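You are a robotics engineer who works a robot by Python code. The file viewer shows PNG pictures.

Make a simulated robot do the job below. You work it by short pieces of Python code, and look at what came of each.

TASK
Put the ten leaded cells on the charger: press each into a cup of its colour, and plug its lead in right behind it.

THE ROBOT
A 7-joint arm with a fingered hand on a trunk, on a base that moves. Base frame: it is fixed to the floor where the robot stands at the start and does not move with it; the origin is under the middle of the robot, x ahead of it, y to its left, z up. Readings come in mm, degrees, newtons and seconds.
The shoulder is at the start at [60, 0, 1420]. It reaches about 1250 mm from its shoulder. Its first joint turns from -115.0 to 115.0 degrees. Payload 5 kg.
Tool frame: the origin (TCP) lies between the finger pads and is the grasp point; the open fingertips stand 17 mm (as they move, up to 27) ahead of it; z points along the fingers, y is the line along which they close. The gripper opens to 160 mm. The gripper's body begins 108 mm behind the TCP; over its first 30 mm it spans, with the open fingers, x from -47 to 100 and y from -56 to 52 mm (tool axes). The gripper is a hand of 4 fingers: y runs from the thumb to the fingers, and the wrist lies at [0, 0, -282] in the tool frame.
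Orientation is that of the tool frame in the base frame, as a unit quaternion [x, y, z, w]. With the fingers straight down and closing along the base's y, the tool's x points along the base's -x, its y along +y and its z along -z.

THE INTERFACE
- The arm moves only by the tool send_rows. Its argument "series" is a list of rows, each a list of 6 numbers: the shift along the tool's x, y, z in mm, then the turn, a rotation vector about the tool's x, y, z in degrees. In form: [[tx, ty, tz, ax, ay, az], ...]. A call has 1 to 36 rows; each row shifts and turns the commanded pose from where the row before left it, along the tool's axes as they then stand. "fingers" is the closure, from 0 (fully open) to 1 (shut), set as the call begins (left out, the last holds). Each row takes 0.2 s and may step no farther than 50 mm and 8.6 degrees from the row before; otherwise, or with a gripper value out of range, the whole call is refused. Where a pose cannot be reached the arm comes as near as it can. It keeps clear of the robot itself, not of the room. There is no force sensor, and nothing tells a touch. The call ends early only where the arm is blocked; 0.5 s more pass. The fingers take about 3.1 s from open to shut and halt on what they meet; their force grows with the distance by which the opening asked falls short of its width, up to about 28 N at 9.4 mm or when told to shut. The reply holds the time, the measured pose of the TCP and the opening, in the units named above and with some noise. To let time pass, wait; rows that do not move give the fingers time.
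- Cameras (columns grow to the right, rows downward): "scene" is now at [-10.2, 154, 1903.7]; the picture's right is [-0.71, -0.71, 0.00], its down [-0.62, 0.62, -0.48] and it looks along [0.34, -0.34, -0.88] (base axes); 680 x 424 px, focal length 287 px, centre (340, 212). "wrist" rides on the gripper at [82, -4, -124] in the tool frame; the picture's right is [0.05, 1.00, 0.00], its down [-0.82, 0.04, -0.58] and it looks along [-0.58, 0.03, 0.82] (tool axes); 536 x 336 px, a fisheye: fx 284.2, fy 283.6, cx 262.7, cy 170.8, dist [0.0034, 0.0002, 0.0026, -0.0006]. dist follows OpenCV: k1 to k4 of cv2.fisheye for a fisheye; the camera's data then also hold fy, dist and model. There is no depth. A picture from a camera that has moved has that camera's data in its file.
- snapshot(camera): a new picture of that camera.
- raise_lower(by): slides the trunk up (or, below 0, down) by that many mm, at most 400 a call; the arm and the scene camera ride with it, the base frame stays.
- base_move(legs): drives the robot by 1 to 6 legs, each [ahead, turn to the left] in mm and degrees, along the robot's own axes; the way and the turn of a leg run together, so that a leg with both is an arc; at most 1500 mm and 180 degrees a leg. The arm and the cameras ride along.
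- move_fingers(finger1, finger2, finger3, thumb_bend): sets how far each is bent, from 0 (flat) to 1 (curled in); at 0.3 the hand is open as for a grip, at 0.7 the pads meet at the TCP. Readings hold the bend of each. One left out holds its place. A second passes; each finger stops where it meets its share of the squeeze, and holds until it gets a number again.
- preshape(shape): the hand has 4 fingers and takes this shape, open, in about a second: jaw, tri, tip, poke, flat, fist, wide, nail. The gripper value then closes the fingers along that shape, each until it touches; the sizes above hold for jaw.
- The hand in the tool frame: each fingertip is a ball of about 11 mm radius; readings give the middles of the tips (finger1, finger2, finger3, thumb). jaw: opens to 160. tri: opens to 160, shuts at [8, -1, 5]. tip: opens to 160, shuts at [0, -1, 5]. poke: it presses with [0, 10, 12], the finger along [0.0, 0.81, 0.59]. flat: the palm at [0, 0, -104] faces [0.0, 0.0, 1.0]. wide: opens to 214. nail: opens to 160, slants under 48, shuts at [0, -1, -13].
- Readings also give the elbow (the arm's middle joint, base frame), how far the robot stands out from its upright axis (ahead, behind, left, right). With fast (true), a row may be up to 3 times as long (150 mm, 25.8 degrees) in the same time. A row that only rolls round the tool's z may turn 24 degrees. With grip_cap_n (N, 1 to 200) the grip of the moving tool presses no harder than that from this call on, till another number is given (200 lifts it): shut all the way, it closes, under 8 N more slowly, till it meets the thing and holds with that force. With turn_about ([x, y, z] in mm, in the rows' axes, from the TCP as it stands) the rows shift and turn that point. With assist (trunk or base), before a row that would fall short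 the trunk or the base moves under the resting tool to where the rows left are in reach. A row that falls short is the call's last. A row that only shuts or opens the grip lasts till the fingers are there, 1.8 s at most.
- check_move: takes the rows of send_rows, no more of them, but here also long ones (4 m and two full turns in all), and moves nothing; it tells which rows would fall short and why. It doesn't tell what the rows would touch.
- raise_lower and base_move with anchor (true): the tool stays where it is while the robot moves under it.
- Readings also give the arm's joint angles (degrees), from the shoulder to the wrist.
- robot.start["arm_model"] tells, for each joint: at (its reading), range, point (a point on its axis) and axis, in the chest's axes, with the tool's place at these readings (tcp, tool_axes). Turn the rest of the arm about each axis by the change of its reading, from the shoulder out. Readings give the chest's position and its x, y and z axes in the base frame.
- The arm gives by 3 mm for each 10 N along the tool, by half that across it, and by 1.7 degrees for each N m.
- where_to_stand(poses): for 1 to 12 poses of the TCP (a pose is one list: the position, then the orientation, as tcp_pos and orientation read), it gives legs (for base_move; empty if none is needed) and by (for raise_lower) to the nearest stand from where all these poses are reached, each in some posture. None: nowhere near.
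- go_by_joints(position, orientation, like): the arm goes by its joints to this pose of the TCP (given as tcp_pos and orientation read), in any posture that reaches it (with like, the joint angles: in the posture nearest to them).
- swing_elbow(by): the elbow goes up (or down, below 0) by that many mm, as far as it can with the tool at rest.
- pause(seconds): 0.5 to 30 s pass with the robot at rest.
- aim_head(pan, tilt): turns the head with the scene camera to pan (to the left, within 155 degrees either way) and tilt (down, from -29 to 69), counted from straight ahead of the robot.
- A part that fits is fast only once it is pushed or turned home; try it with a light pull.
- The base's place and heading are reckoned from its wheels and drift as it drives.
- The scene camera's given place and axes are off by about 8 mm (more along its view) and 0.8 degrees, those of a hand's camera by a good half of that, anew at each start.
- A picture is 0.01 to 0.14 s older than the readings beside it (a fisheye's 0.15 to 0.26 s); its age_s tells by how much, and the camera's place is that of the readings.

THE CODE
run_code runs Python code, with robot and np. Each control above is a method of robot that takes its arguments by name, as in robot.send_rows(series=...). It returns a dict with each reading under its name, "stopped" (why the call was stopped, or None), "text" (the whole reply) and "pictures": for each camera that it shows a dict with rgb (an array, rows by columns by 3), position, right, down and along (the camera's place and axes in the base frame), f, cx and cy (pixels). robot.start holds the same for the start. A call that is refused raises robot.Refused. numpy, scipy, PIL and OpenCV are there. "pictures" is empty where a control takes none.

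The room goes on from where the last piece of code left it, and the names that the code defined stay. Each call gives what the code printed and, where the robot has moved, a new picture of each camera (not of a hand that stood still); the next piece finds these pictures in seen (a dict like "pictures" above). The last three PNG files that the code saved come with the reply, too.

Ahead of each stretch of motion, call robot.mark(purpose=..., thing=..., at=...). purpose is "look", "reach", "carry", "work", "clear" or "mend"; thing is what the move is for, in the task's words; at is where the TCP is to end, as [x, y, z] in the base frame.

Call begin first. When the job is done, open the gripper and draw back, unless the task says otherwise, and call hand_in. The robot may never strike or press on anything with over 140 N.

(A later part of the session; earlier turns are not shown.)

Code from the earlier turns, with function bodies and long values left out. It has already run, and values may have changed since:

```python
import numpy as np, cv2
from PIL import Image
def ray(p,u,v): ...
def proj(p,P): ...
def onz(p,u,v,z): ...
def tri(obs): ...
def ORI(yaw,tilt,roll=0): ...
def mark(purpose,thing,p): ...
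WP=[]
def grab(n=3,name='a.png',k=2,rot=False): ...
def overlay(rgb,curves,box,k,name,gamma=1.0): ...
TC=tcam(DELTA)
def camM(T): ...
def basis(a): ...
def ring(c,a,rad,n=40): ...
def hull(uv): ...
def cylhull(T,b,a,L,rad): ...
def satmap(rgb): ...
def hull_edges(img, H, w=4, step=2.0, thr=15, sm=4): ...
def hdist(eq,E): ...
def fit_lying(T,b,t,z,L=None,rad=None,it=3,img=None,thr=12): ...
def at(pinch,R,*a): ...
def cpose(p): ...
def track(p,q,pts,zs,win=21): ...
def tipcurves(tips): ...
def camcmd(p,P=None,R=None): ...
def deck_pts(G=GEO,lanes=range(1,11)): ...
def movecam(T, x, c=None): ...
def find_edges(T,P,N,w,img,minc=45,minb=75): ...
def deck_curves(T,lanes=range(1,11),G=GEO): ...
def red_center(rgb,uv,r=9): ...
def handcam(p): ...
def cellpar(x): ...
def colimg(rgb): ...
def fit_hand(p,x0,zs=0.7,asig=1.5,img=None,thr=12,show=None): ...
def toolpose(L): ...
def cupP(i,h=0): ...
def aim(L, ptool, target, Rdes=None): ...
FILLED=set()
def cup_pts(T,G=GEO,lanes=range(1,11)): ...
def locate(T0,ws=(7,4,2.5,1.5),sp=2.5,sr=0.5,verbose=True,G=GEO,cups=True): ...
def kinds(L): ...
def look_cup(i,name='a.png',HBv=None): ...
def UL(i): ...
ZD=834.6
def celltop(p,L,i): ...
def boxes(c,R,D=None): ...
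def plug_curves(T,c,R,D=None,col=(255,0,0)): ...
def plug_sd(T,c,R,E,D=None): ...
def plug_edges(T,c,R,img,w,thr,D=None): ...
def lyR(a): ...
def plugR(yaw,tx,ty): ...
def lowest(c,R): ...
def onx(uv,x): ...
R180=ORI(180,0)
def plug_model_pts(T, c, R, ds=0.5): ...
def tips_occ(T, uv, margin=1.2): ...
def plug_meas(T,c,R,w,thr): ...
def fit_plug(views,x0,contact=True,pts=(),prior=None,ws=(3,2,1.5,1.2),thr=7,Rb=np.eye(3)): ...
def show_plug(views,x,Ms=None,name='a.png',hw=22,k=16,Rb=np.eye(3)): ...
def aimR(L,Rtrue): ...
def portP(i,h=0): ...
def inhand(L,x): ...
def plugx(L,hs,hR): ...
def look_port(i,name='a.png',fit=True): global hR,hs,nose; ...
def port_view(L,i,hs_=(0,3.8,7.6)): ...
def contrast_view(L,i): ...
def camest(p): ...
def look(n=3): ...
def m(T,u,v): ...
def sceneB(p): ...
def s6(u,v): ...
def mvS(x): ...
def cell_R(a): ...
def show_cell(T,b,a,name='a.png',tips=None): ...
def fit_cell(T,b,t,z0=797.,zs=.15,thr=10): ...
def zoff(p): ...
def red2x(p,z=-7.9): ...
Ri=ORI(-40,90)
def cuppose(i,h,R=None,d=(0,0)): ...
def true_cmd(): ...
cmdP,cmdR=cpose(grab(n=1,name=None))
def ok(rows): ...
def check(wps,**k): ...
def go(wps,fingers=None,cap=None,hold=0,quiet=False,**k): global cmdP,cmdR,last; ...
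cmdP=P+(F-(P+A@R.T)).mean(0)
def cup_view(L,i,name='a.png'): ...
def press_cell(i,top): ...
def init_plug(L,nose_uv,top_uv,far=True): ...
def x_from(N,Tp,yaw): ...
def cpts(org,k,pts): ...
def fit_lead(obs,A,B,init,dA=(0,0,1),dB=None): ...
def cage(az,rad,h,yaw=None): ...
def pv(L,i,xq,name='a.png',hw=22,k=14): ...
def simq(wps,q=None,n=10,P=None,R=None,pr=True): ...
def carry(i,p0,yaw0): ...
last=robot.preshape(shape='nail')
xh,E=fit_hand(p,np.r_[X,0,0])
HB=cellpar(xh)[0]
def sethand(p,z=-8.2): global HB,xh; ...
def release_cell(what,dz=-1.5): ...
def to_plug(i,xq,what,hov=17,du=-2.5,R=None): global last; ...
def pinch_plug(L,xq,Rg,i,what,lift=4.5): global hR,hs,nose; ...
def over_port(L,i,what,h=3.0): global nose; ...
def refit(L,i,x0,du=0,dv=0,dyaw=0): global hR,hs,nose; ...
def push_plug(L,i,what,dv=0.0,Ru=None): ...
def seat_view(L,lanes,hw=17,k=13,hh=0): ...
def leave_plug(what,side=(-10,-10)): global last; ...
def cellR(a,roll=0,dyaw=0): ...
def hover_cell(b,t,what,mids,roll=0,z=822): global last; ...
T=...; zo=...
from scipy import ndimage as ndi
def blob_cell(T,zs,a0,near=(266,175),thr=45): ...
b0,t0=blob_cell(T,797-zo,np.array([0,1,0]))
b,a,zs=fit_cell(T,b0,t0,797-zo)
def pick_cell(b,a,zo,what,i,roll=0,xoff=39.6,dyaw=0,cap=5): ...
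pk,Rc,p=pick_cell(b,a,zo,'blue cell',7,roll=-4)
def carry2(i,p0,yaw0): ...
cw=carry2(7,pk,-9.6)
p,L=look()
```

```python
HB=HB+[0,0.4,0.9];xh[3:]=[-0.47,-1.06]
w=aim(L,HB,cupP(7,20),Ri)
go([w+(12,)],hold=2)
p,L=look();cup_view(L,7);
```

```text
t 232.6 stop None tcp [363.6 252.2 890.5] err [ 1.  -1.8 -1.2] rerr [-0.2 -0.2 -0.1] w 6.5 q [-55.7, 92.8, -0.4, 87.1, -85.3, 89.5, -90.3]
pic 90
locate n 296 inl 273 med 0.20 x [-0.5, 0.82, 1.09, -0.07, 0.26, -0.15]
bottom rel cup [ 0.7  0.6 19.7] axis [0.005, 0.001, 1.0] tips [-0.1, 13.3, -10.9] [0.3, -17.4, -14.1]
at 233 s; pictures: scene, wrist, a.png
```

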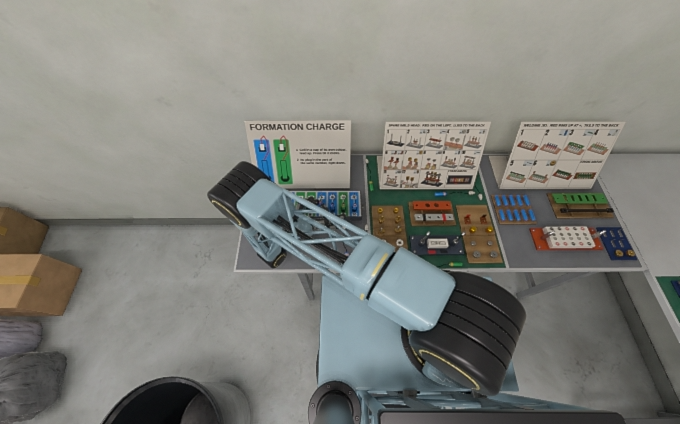

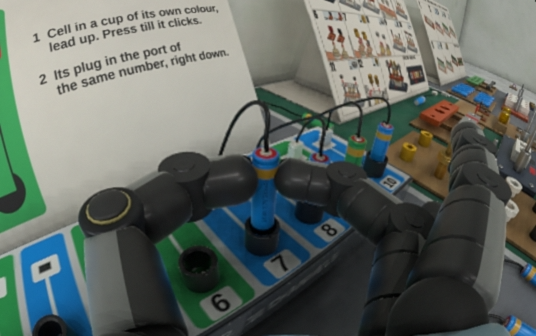

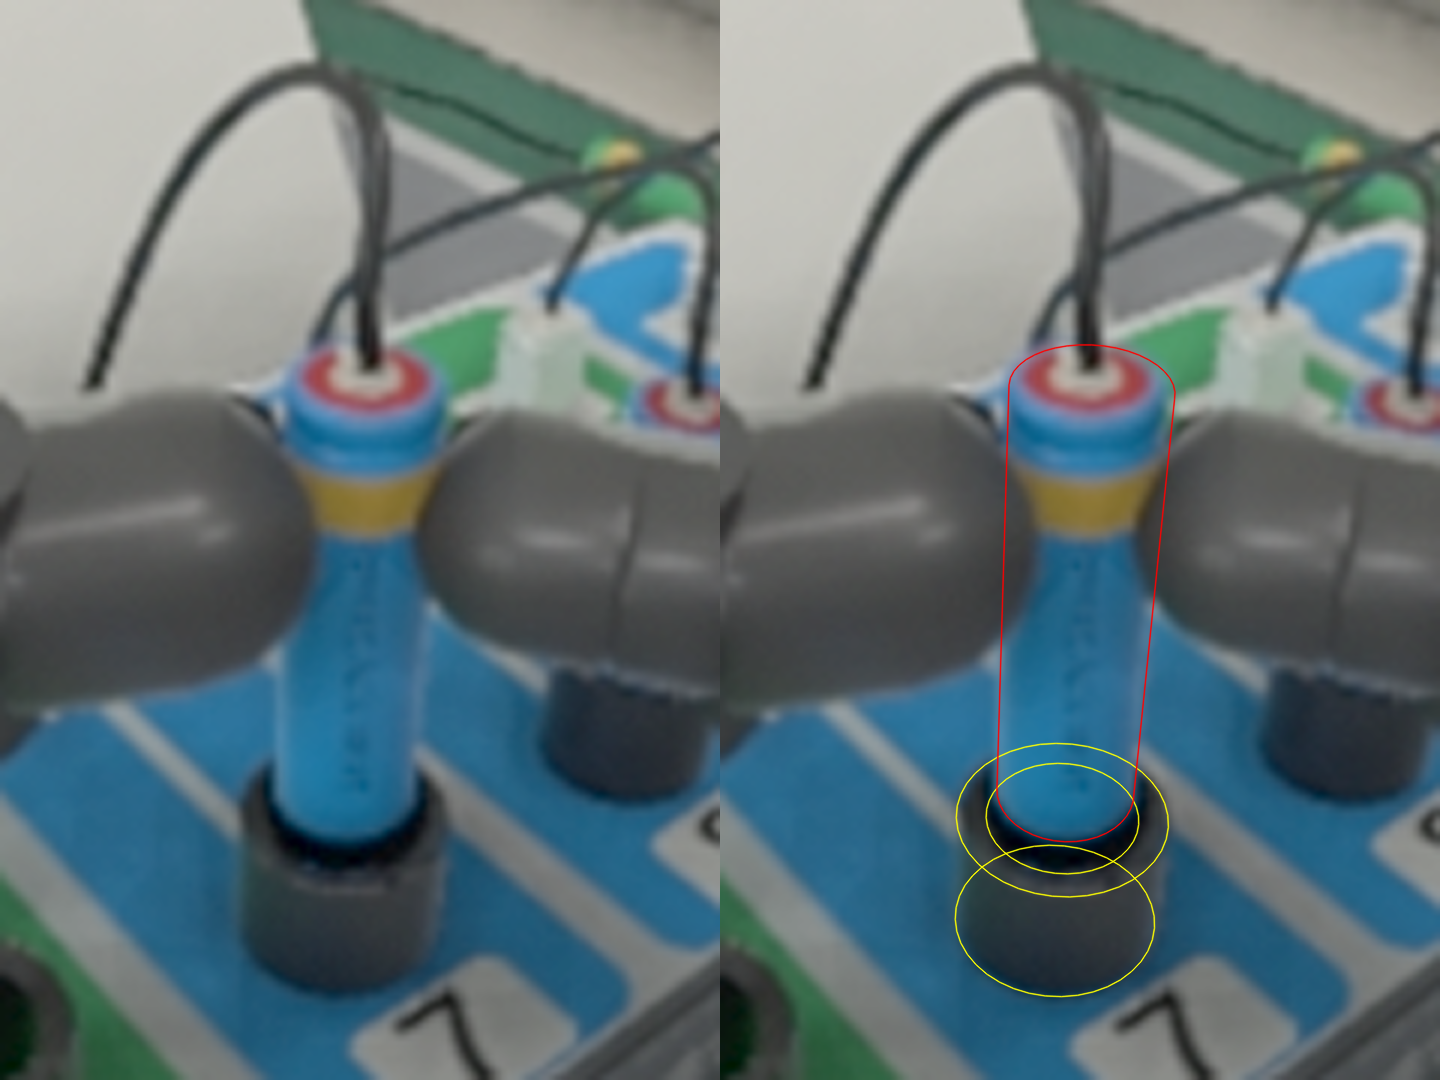

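```python
def seat_cell(L,i,what):
    w=aim(L,HB,cupP(i,18.5),Ri);w2=aim(L,HB,cupP(i,11),Ri)
    mark('work',what,w2[0]+[0,0,-11])
    go([w+(2,),w2+(3,)],hold=1,quiet=True)
    p,L=look();t=celltop(p,L,i);a=cup_view(L,i,None)
    if t[2]>63.3 or np.hypot(*t[:2])>1.5:
        Image.fromarray(a).save('a.png');print('NOT ENTERED?');return p,L
    go([(cmdP+[0,0,-(t[2]-48.6)-2.5],cmdR,3.5)],hold=1)
    p,L=look();t1=celltop(p,L,i);a=cup_view(L,i,None);h1=toolpose(L)[0][2]
    if t1[2]>49.6:
        Image.fromarray(a).save('a.png');print('NOT HOME?');return p,L
    go([(cmdP+[0,0,5.6],cmdR,3)],hold=1)
    p,L=look();t2=celltop(p,L,i);b=cup_view(L,i,None);print('hand rose',round(toolpose(L)[0][2]-h1,1))
    Image.fromarray(np.hstack([a[:,:720],b[:,:720]])).save('a.png')
    return p,L
p,L=seat_cell(L,7,'blue cell');LA=L
```

```text
pic 91
locate n 297 inl 271 med 0.20 x [-0.6, -0.92, 2.78, -0.1, 0.29, -0.03]
red [266.  153.5] top rel cup [-0.5  0.4 61.5]
bottom rel cup [-0.9 -0.7 13.6] axis [0.005, 0.002, 1.0] tips [-0.1, 13.3, -10.9] [0.3, -17.4, -14.1]
t 235.4 stop None tcp [361.9 251.7 867.8] err [-0.  -1.7  0.2] rerr [-0.2 -0.1  0.1] w 5.8 q [-56.0, 95.5, -0.6, 84.0, -85.1, 89.3, -90.7]
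pic 92
locate n 327 inl 300 med 0.19 x [0.4, -0.56, 0.86, -0.04, 0.31, -0.0]
code33:6: RuntimeWarning: invalid value encountered in divide
  yy,xx=np.mgrid[y0:y0+2*r+1,x0:x0+2*r+1];return np.array([(w*xx).sum(),(w*yy).sum()])/w.sum()
red [nan nan] top rel cup [nan nan nan]
bottom rel cup [ 0.  -0.7 -3.6] axis [0.005, 0.001, 1.0] tips [-0.1, 12.0, -11.5] [0.6, -17.2, -14.0]
t 236.5 stop None tcp [360.8 251.  871.8] err [-1.1 -2.4 -1.4] rerr [-0.1 -0.1 -0. ] w 4.8 q [-56.1, 95.0, -0.6, 84.5, -85.0, 89.3, -90.7]
pic 93
locate n 319 inl 289 med 0.19 x [0.51, -0.63, 1.2, -0.16, 0.3, 0.0]
red [nan nan] top rel cup [nan nan nan]
bottom rel cup [-0.4 -1.5  0.3] axis [0.005, 0.003, 1.0] tips [-0.1, 12.0, -11.5] [0.6, -17.2, -14.0]
hand rose 3.9
at 236 s; pictures: scene, wrist, a.png
```

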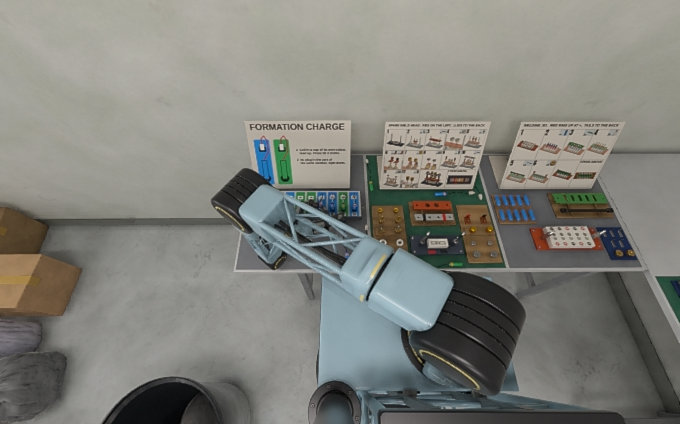

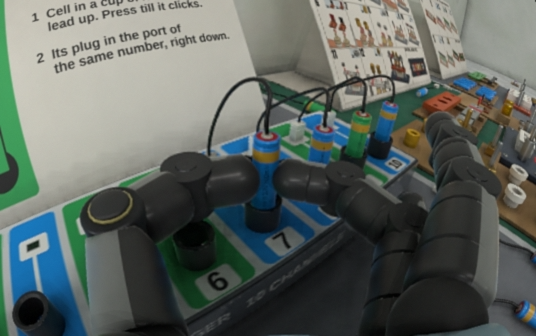

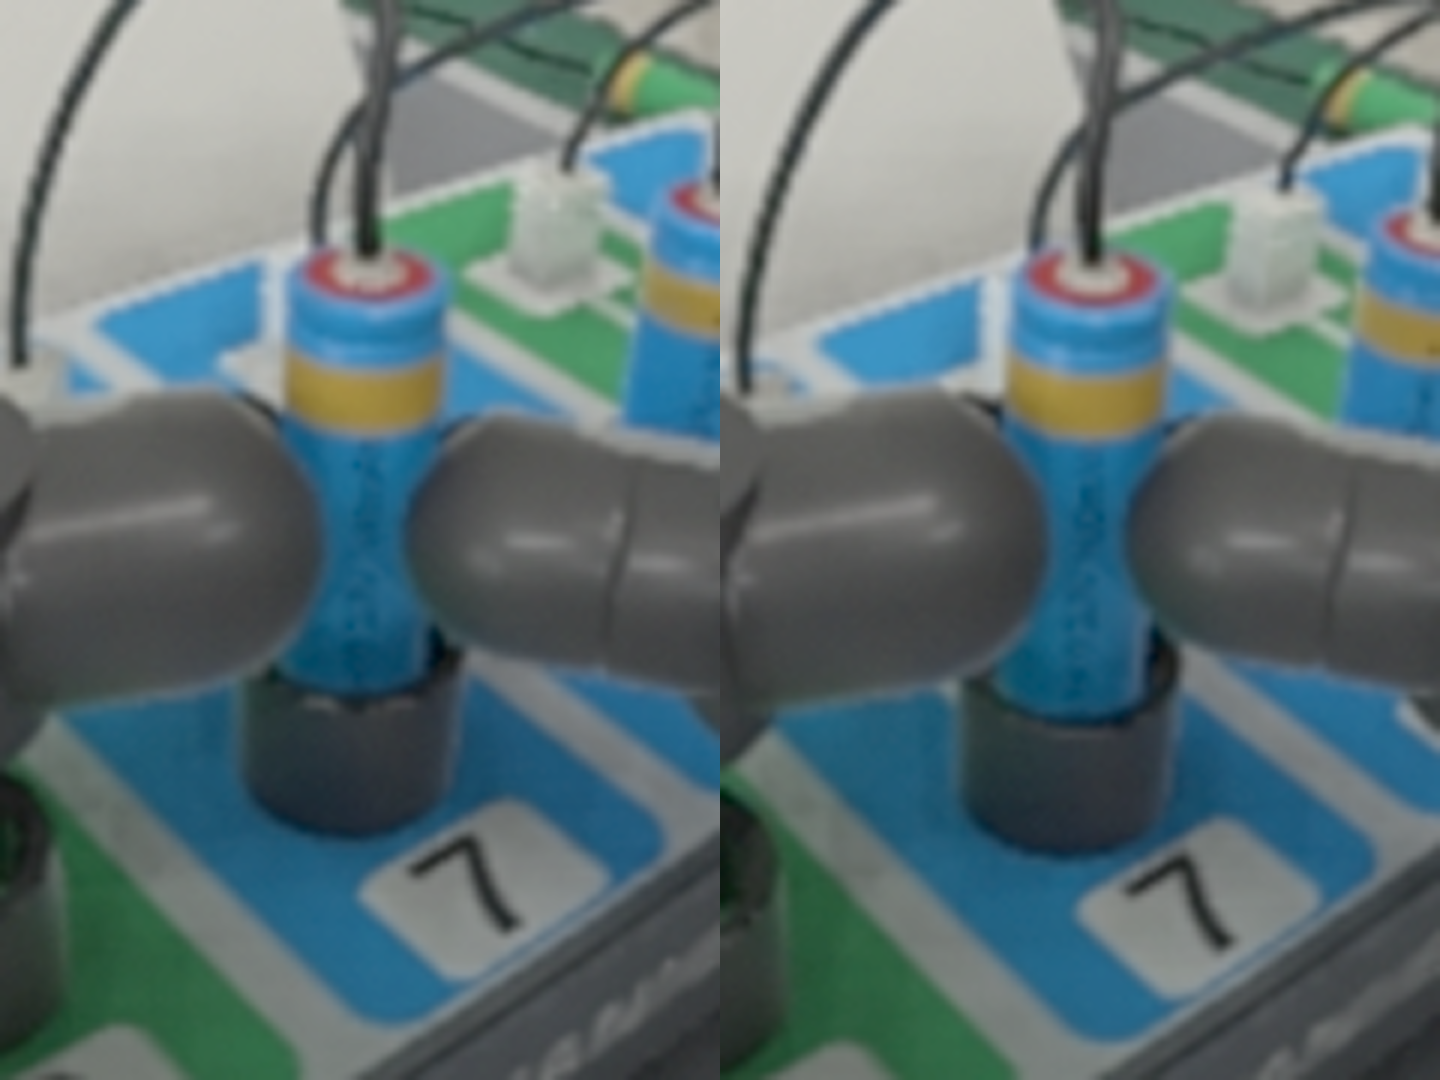

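```python
def celltop(p,L,i):
    f=p['rgb'].astype(float);red=f[...,0]-np.maximum(f[...,1],f[...,2])
    best=None
    for dx in range(-4,18,2):
        u,v=np.round(proj(TC,xh[:3]+[dx,0,0])).astype(int);sc=np.clip(red[v-5:v+6,u-10:u+11]-25,0,None).sum()
        if best is None or sc>best[0]: best=(sc,(u,v))
    rc=red_center(p['rgb'],best[1],r=11);rc=red_center(p['rgb'],rc,r=11);o,d=ray(L,*rc);c=cupP(i)
    t=((c-o)[:2]@d[:2])/(d[:2]@d[:2]);X=o+t*d;print('red',rc,'top rel cup',X-c);return X-c
t=celltop(p,L,7);print(p['tips'],last['width'],toolpose(L)[0]-cupP(7))
for k in(91,92):
    q=WP[k];Lq=locate(camcmd(q,(q['tcp'][0]+cpose(q)[0])/2,cmdR),ws=(8,5,2.5,1.5));celltop(q,Lq,7);print(q['tips'])
for k in(69,70): print(WP[k]['tips'])
```

```text
red [266.3 136.3] top rel cup [-0.2  0.2 58.1]
[[29.7, 97.0, 3.4], [-0.1, 12.0, -11.5], [-29.8, 97.6, 3.4], [0.6, -17.2, -14.0]] 4.8 [ 5.8  3.  37.2]
locate n 297 inl 271 med 0.20 x [-0.6, -0.92, 2.78, -0.1, 0.29, -0.03]
red [265.7 153.5] top rel cup [-0.6  0.6 61.5]
[[30.2, 114.8, -6.5], [-0.1, 13.3, -10.9], [-29.6, 115.6, -6.9], [0.3, -17.4, -14.1]]
locate n 327 inl 300 med 0.19 x [0.4, -0.56, 0.86, -0.04, 0.31, -0.0]
red [265.7 135.5] top rel cup [-0.5  0.5 55.1]
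[[29.2, 109.2, -3.5], [-0.1, 12.0, -11.5], [-30.5, 109.5, -3.1], [0.6, -17.2, -14.0]]
[[30.3, 94.4, 4.3], [-0.2, 13.7, -12.2], [-29.6, 94.1, 4.4], [0.0, -15.9, -14.2]]
[[30.3, 94.4, 4.3], [-0.8, 11.8, -13.6], [-29.6, 94.1, 4.4], [0.0, -15.9, -14.2]]
at 236 s; pictures: none, as the robot has not moved
```

```python
mark('mend','blue cell',cmdP+[0,0,2])
go([(cmdP+[0,0,-4],cmdR,3)],quiet=True)
go([],fingers=0.87,cap=200,hold=2,quiet=True)
go([(cmdP+[0,0,11.5],cmdR,5)],quiet=True)
go([],fingers=1.0,cap=25,hold=6)
p,L=look();t=celltop(p,L,7);print(p['tips'],toolpose(L)[0]-cupP(7));sethand(p);cup_view(L,7);
```

```text
t 242.8 stop None tcp [361.8 250.9 880. ] err [-0.1 -2.5 -0.7] rerr [-0.1 -0.1 -0. ] w 4.4 q [-56.2, 94.1, -0.8, 85.7, -84.9, 89.2, -90.6]
pic 94
locate n 323 inl 290 med 0.20 x [0.4, 0.3, 1.25, -0.12, 0.27, 0.01]
red [265.4 154. ] top rel cup [-0.3  0.3 56.3]
[[29.6, 105.3, 0.1], [-0.2, 12.0, -11.9], [-30.2, 107.4, -0.8], [-0.1, -16.9, -14.8]] [ 6.   3.7 45.5]
HB [-37.2  -2.3  -8.2]
bottom rel cup [-1.3 -1.2  8.4] axis [0.005, 0.002, 1.0] tips [-0.2, 12.0, -11.9] [-0.1, -16.9, -14.8]
at 243 s; pictures: scene, wrist, a.png
```

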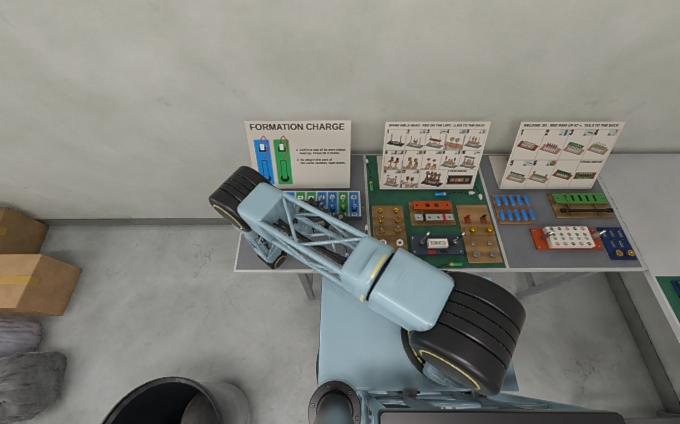

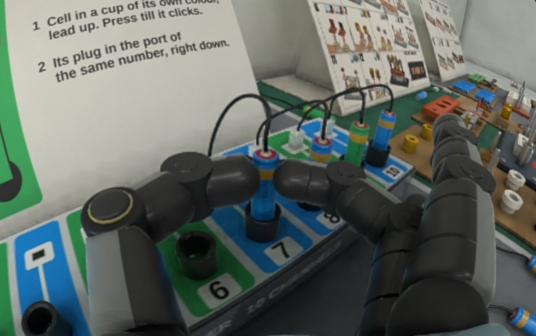

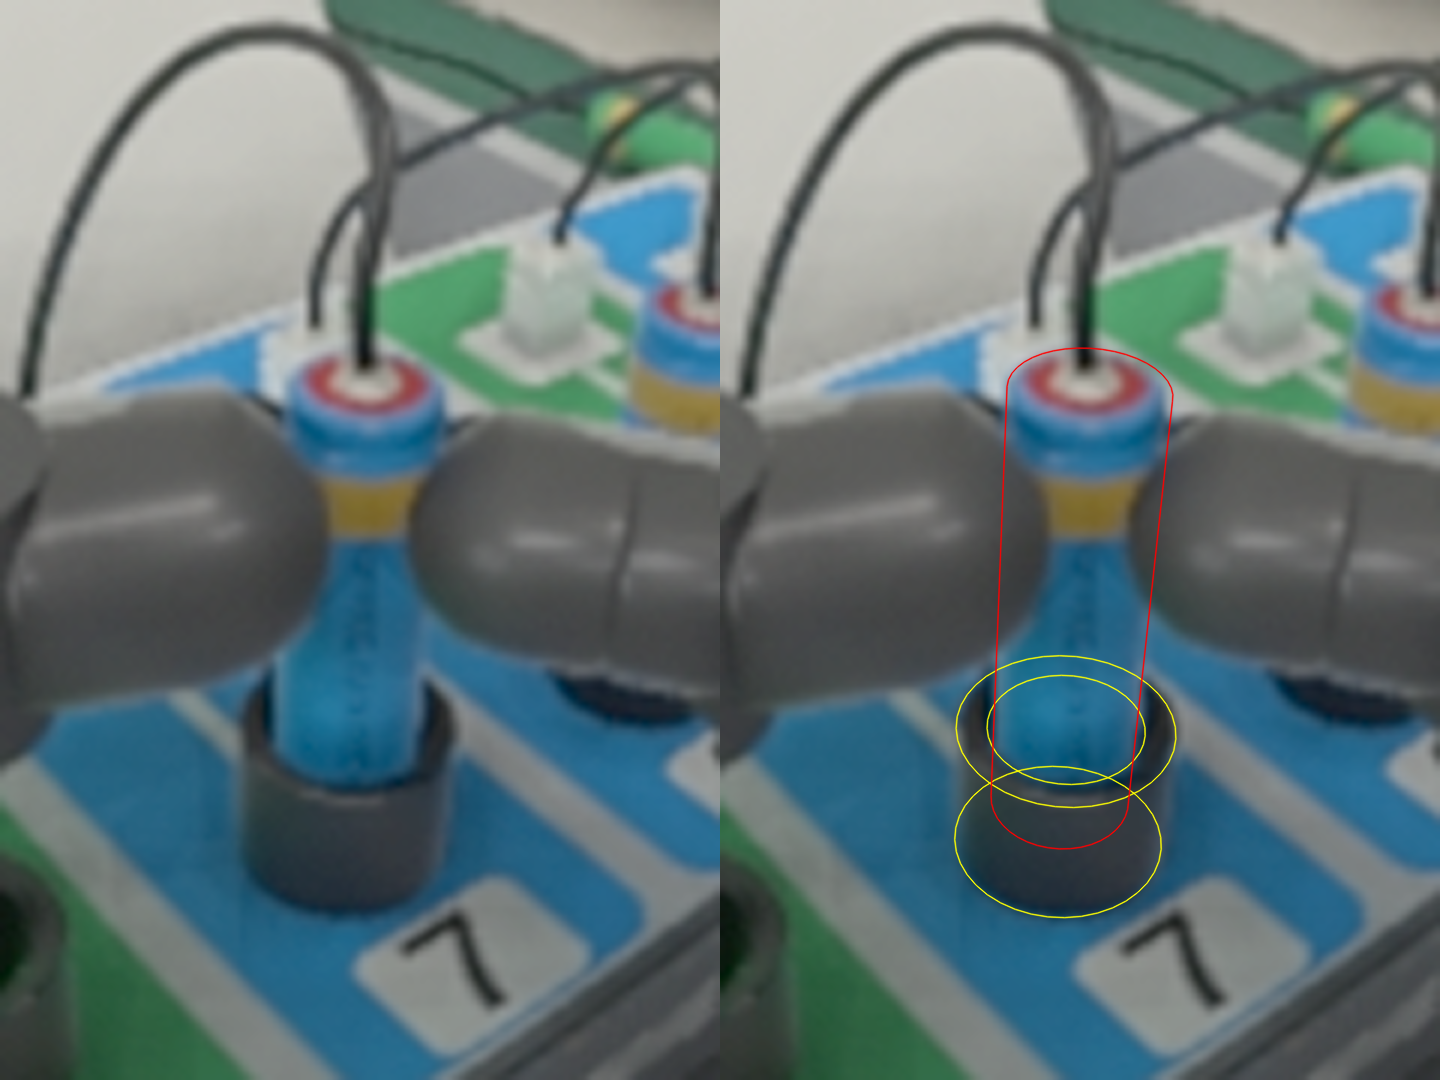

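```python
mark('work','blue cell',cmdP+[0,0,-8])
go([(cmdP+[1.2,0.9,-1.5],cmdR,2),(cmdP+[1.2,0.9,-11.0],cmdR,2.5)],hold=1)
p,L=look();t=celltop(p,L,7);print(p['tips'],toolpose(L)[0]-cupP(7));cup_view(L,7);
```

```text
t 244.2 stop None tcp [362.6 253.1 873.4] err [-0.5 -1.2  3.7] rerr [ 0.  -0.1 -0. ] w 4.4 q [-56.2, 95.0, -0.9, 84.5, -84.8, 89.2, -90.7]
pic 95
locate n 328 inl 293 med 0.20 x [-0.71, -1.1, 1.85, 0.11, 0.23, -0.06]
red [265.5 153.8] top rel cup [-0.7  0.6 50.1]
[[29.9, 94.2, 4.2], [-0.2, 12.0, -11.9], [-30.0, 102.1, 3.3], [-0.1, -16.9, -14.8]] [ 5.9  4.5 38.8]
bottom rel cup [-1.3 -0.2  1.7] axis [0.004, -0.002, 1.0] tips [-0.2, 12.0, -11.9] [-0.1, -16.9, -14.8]
at 244 s; pictures: scene, wrist, a.png
```

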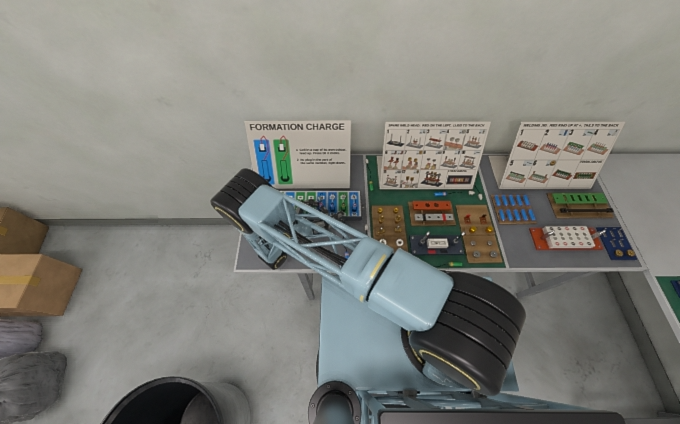

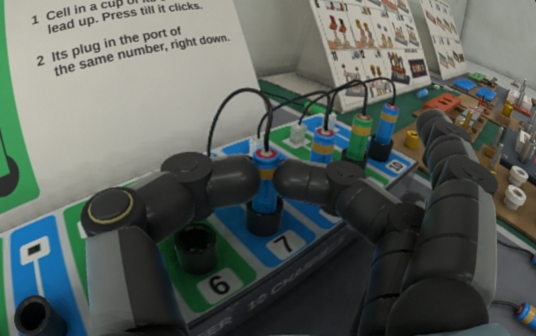

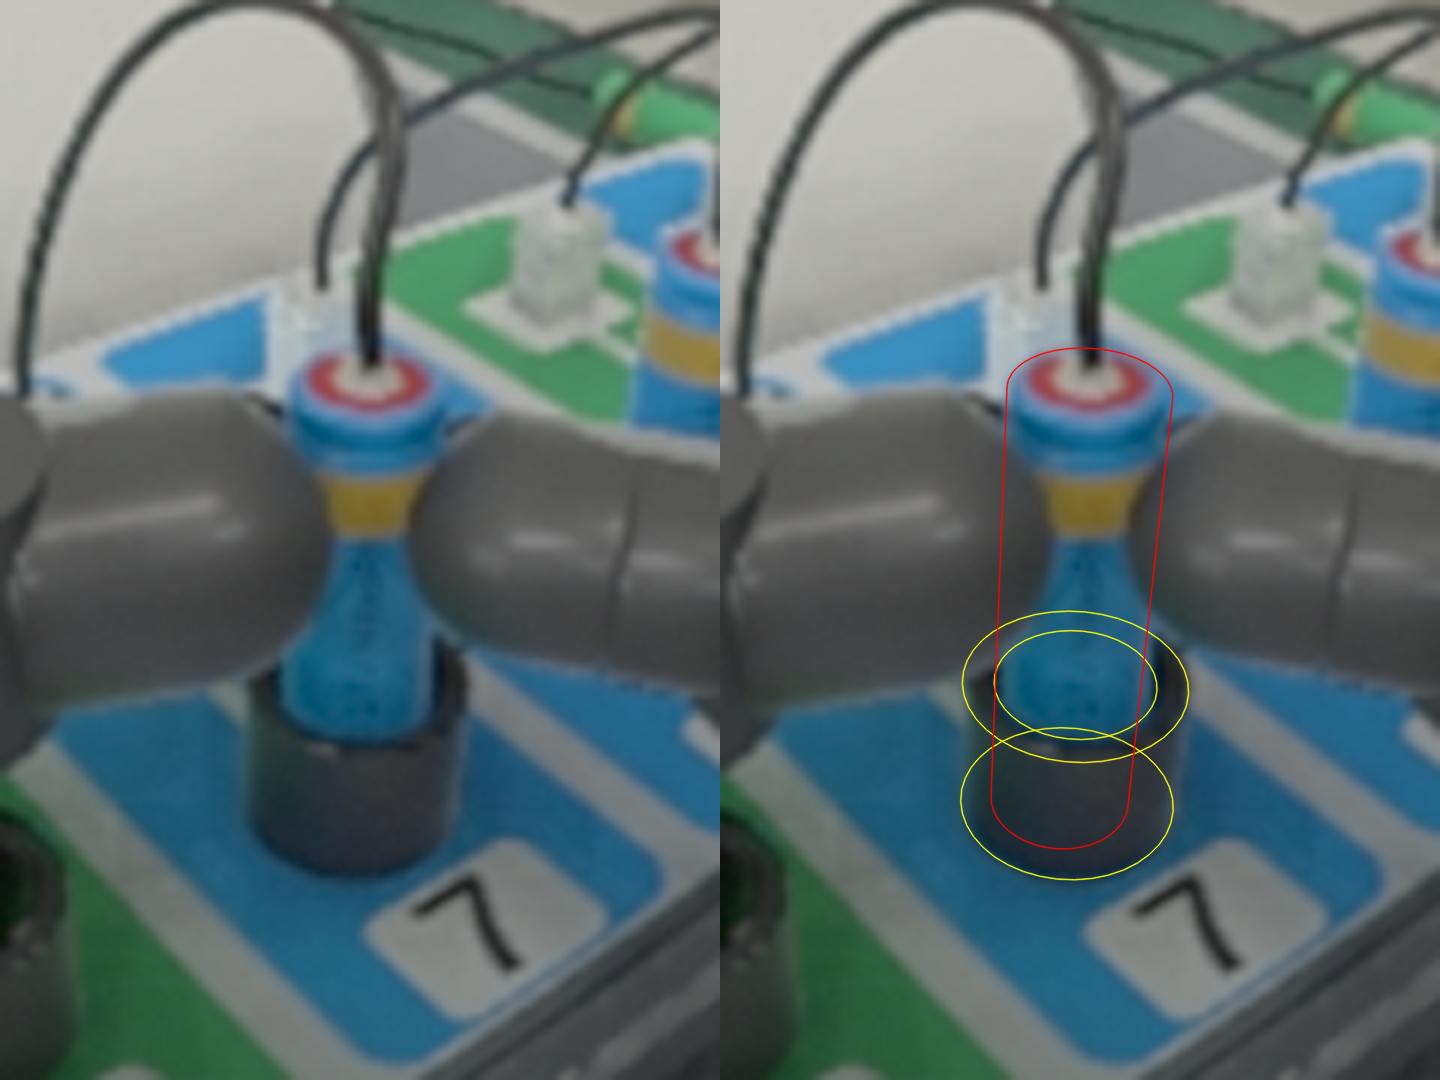

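```python
go([(cmdP+[0.6,0,-2.5],cmdR,2)],hold=1)
p,L=look();t=celltop(p,L,7);print(p['tips'],toolpose(L)[0]-cupP(7));cup_view(L,7);
```

```text
t 245.0 stop None tcp [362.7 251.4 872.6] err [-1.  -2.9  5.4] rerr [-0.1 -0.1  0.1] w 4.3 q [-55.8, 95.5, -0.5, 83.9, -85.2, 89.5, -90.8]
pic 96
locate n 331 inl 295 med 0.19 x [-1.12, 0.17, 1.18, 0.14, 0.32, -0.05]
red [266.  153.3] top rel cup [-0.3  0.2 49.6]
[[29.9, 94.2, 4.2], [-0.2, 12.0, -11.9], [-30.0, 102.1, 3.3], [-0.4, -15.7, -14.1]] [ 6.2  4.3 37.9]
bottom rel cup [-1.1 -0.4  0.8] axis [0.006, -0.002, 1.0] tips [-0.2, 12.0, -11.9] [-0.4, -15.7, -14.1]
at 245 s; pictures: scene, wrist, a.png
```

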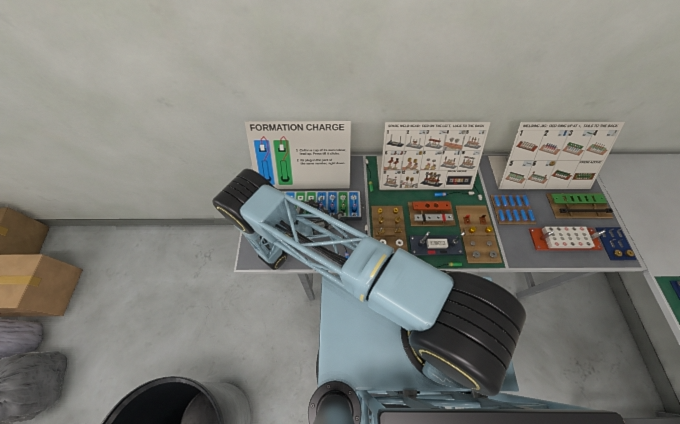

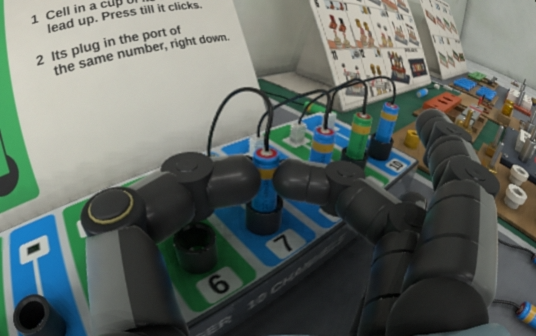

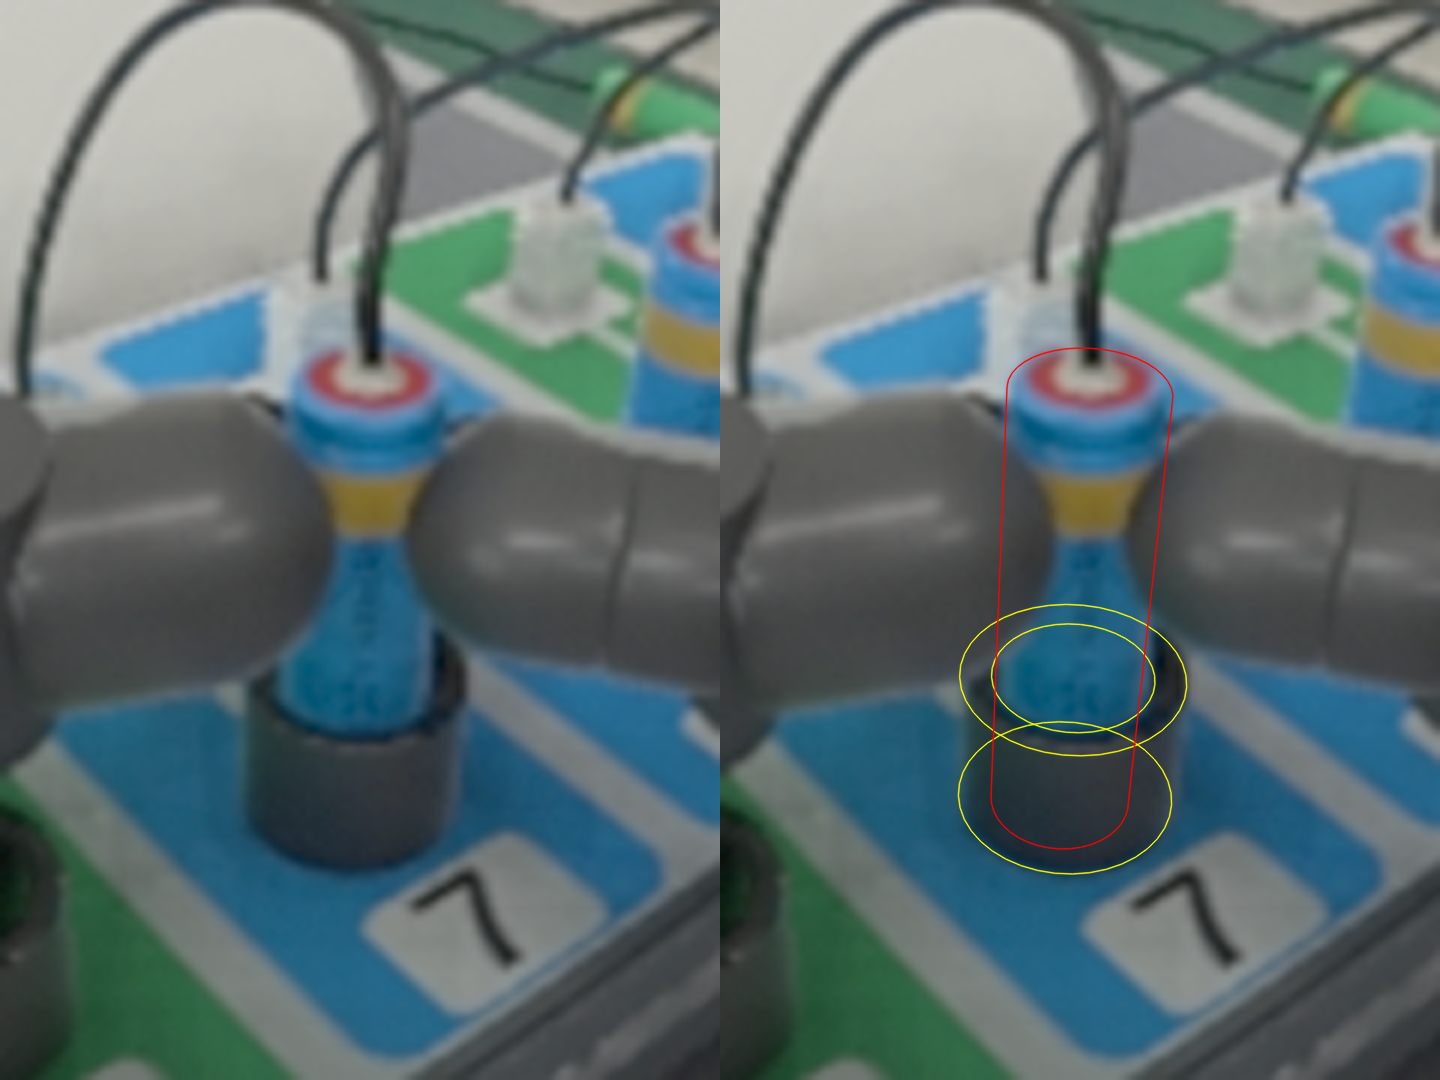

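```python
h1=toolpose(L)[0][2]
go([(cmdP+[-0.6,0,8.6],cmdR,3)],hold=1)
p,L=look();t=celltop(p,L,7);print(p['tips'],toolpose(L)[0]-cupP(7),'rose',toolpose(L)[0][2]-h1);cup_view(L,7);LA=L
```

```text
t 245.8 stop None tcp [362.8 251.  873.1] err [-0.3 -3.2 -2.7] rerr [-0.3  0.   0.1] w 4.2 q [-55.9, 95.0, -0.5, 84.5, -85.2, 89.2, -90.7]
pic 97
locate n 332 inl 297 med 0.20 x [-0.26, 0.32, 0.38, -0.28, 0.42, -0.04]
red [266.4 153.5] top rel cup [-0.   0.  49.4]
[[29.9, 94.2, 4.2], [-0.2, 12.0, -11.9], [-30.0, 102.1, 3.3], [-0.4, -15.7, -14.1]] [ 6.2  4.1 37.8] rose -0.11038228193831401
bottom rel cup [-1.1 -0.9  0.7] axis [0.007, 0.005, 1.0] tips [-0.2, 12.0, -11.9] [-0.4, -15.7, -14.1]
at 246 s; pictures: scene, wrist, a.png
```

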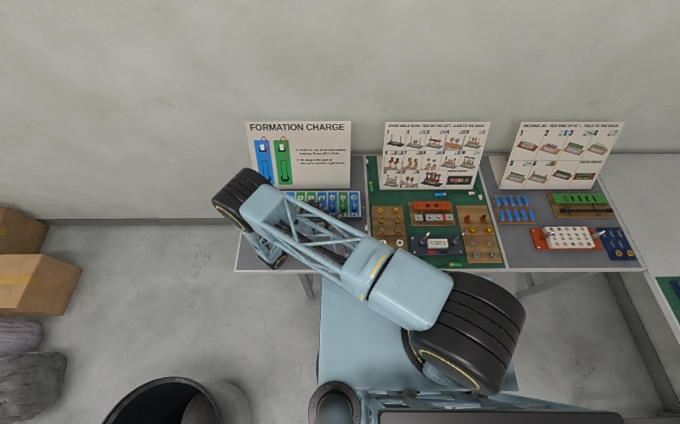

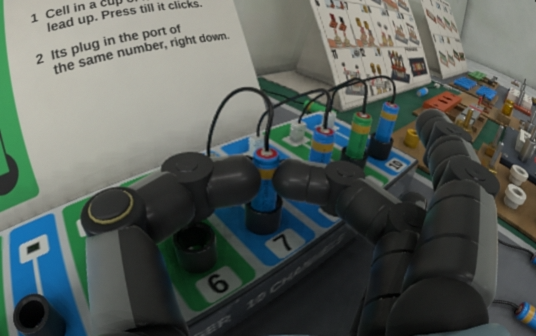

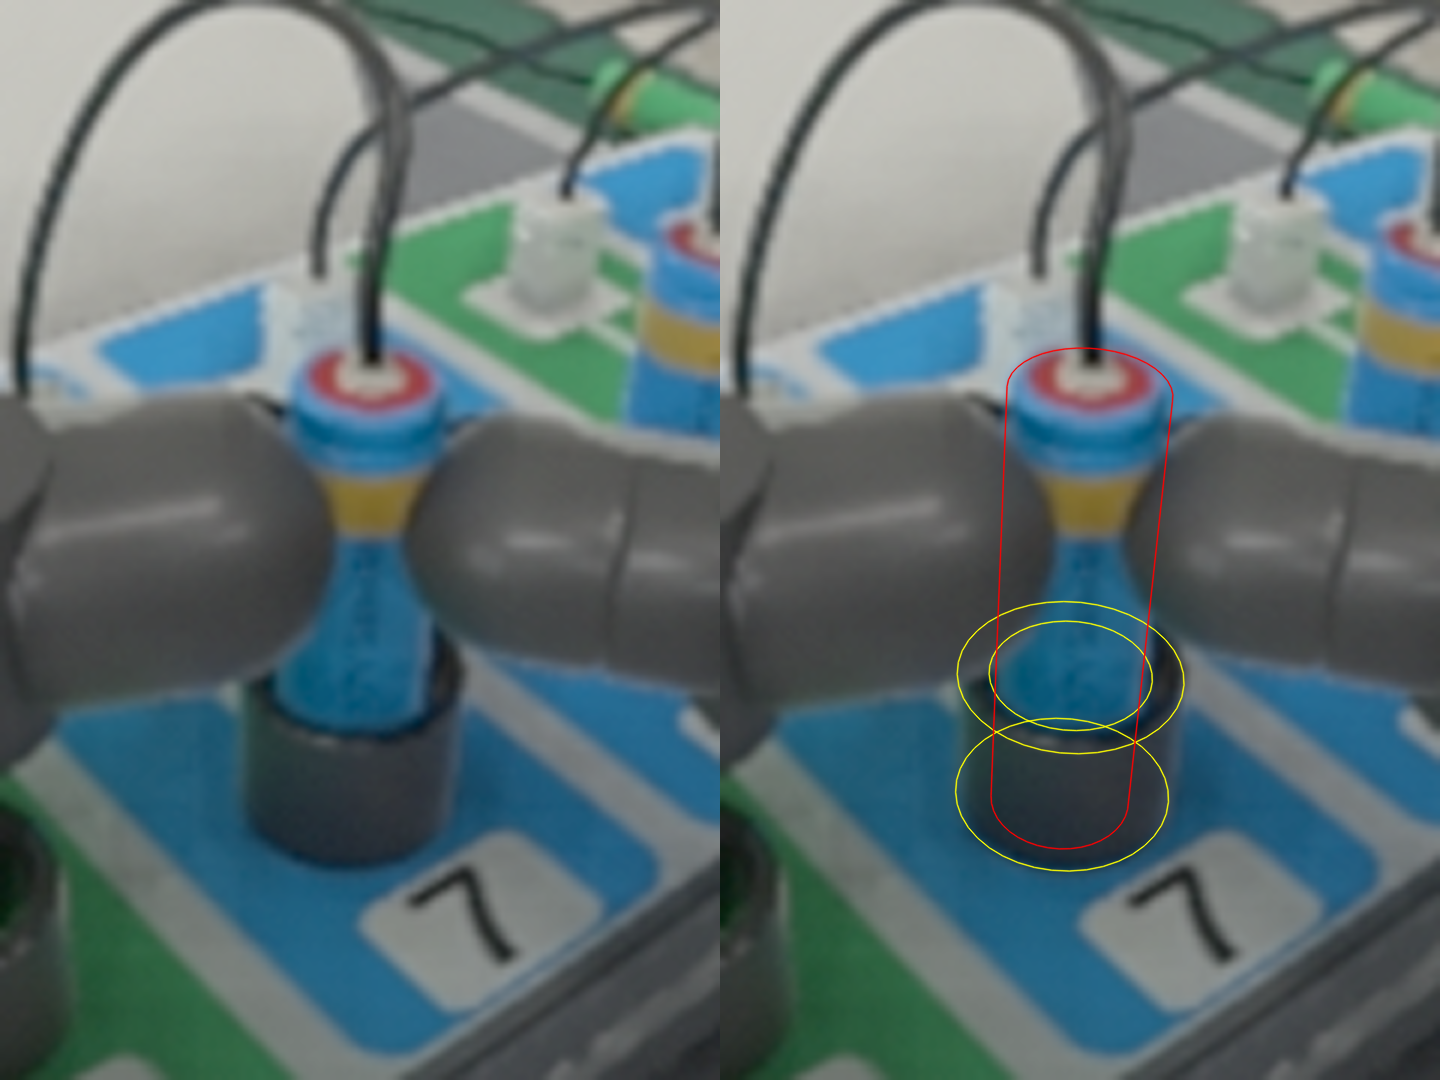

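```python
FILLED.add(7)
q=WP[82];L82=locate(camcmd(q,(q['tcp'][0]+cpose(q)[0])/2,R180@np.eye(3)),ws=(8,5,2.5,1.5),sr=2)
for i,pa,pb in((8,(320,277),(1115-884,338)),(9,(565,195),(637-442,305))):
    u,v=proj(L82,portP(i,8)).astype(int);uvb=cpts((u-17,v-17),13,[pb])[0]
    X,e=tri([(LA,*cpts((205,90),6,[pa])[0]),(L82,*uvb)]);print(i,X-portP(i),e)
p,L=release_cell('blue cell',-2);LB=L
```

```text
locate n 752 inl 686 med 0.20 x [-2.31, -0.77, -0.41, 0.23, 0.05, 0.1]
8 [-0.1  0.1 17.4] [0.1, 0.1]
9 [-0.2 -1.3 17.8] [0.4, 0.4]
t 249.1 stop None tcp [337.6 223.7 937. ] err [-1.1 -1.4 -0.8] rerr [ 0.  -0.4  0.5] w 32.1 q [-47.4, 75.8, 9.9, 98.8, -80.6, 76.6, -94.5]
pic 98
locate n 584 inl 561 med 0.19 x [-0.94, -0.51, 0.43, -0.16, -0.17, 0.04]
crop origin 174 94 k 10
at 249 s; pictures: scene, wrist, a.png
```

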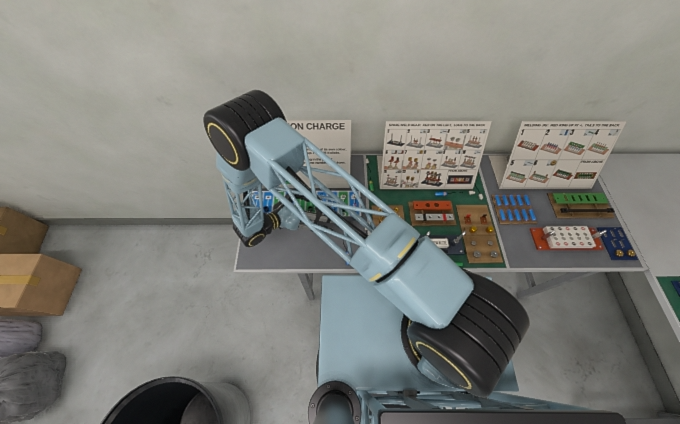

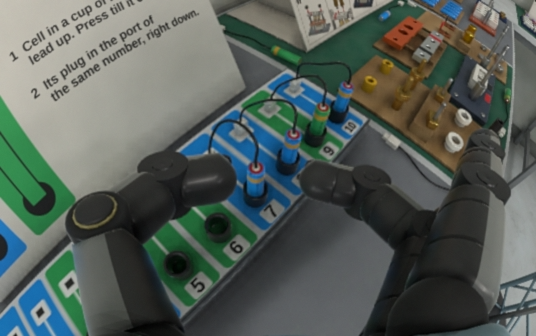

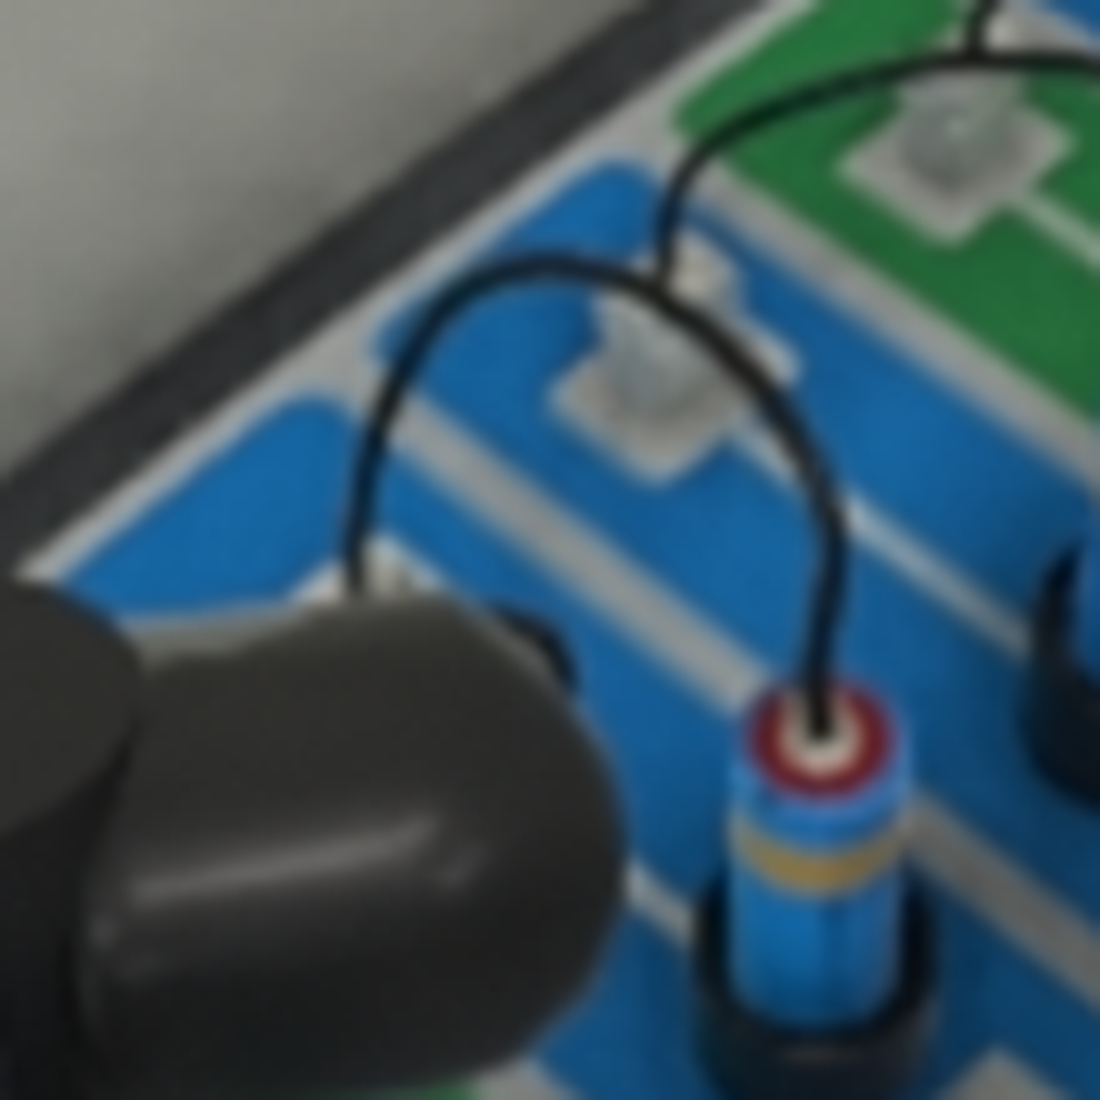

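```python
org=(174,94)
PB=cpts(org,10,[(820,700),(828,620),(835,540),(810,470),(765,390),(700,325),(620,280),(550,265),(480,283),(425,335),(385,410),(362,490),(355,570)])
PA=cpts((205,90),6,[(372,340),(378,260),(395,180),(395,110),(365,50),(320,10),(220,5),(160,45),(95,120),(50,210),(28,300),(22,380)])
Tp=onz(LB,*cpts(org,10,[(356,600)])[0],ZD+24);print(Tp-portP(7))
C7=fit_lead([(LA,PA),(LB,PB)],cupP(7,49),Tp,[cupP(7,63)+[1,3,0],cupP(7,70)+[5,17,0],cupP(7,66)+[4,35,0],cupP(7,54)+[0,48,0],cupP(7,39)+[-4,53,0]])
print(C7[::20]-portP(7))
```

```text
[ -5.5 -10.3  24. ]
len 109 res [0.32, 0.68]
[[  0.  -61.3  49. ]
 [  0.2 -60.7  54.8]
 [  1.7 -59.8  61.3]
 [  3.8 -57.7  67.5]
 [  6.1 -53.8  72.3]
 [  8.  -47.1  74.9]
 [  8.9 -37.7  74.4]
 [  8.6 -27.8  71.3]
 [  7.  -20.2  66.3]
 [  4.3 -15.8  60. ]
 [  1.4 -13.4  53.6]
 [ -1.  -12.   47.7]
 [ -2.9 -11.3  42.1]
 [ -4.3 -11.   36.5]
 [ -5.1 -10.7  30.4]]
at 249 s; pictures: none, as the robot has not moved
```

```python
xq=np.r_[portP(7,7.7)+[-5.5,-10.3,0],25,0,0]
p,L,Rg=to_plug(7,xq,'plug of the blue cell in cup 7',hov=25,du=4);LC=L
show_plug([L],xq,None,'b.png',k=10)
```

```text
20 every row is in reach
t 254.7 stop None tcp [355.3 298.8 899.9] err [-0.6 -1.2 -1.4] rerr [-0.1  0.1  0.2] w 19.2 q [-12.6, 64.4, 16.6, 100.9, -44.7, 21.4, -53.6]
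pic 99
locate n 636 inl 572 med 0.20 x [-2.26, -2.17, -1.16, -0.13, 0.28, -0.11]
[ -2.9 -11.6  64.7] [[29.4, 118.6, -9.0], [-0.6, 20.1, 6.2], [-30.1, 125.3, -15.0], [-0.4, -21.5, 4.3]]
at 255 s; pictures: scene, wrist, a.png, b.png
```

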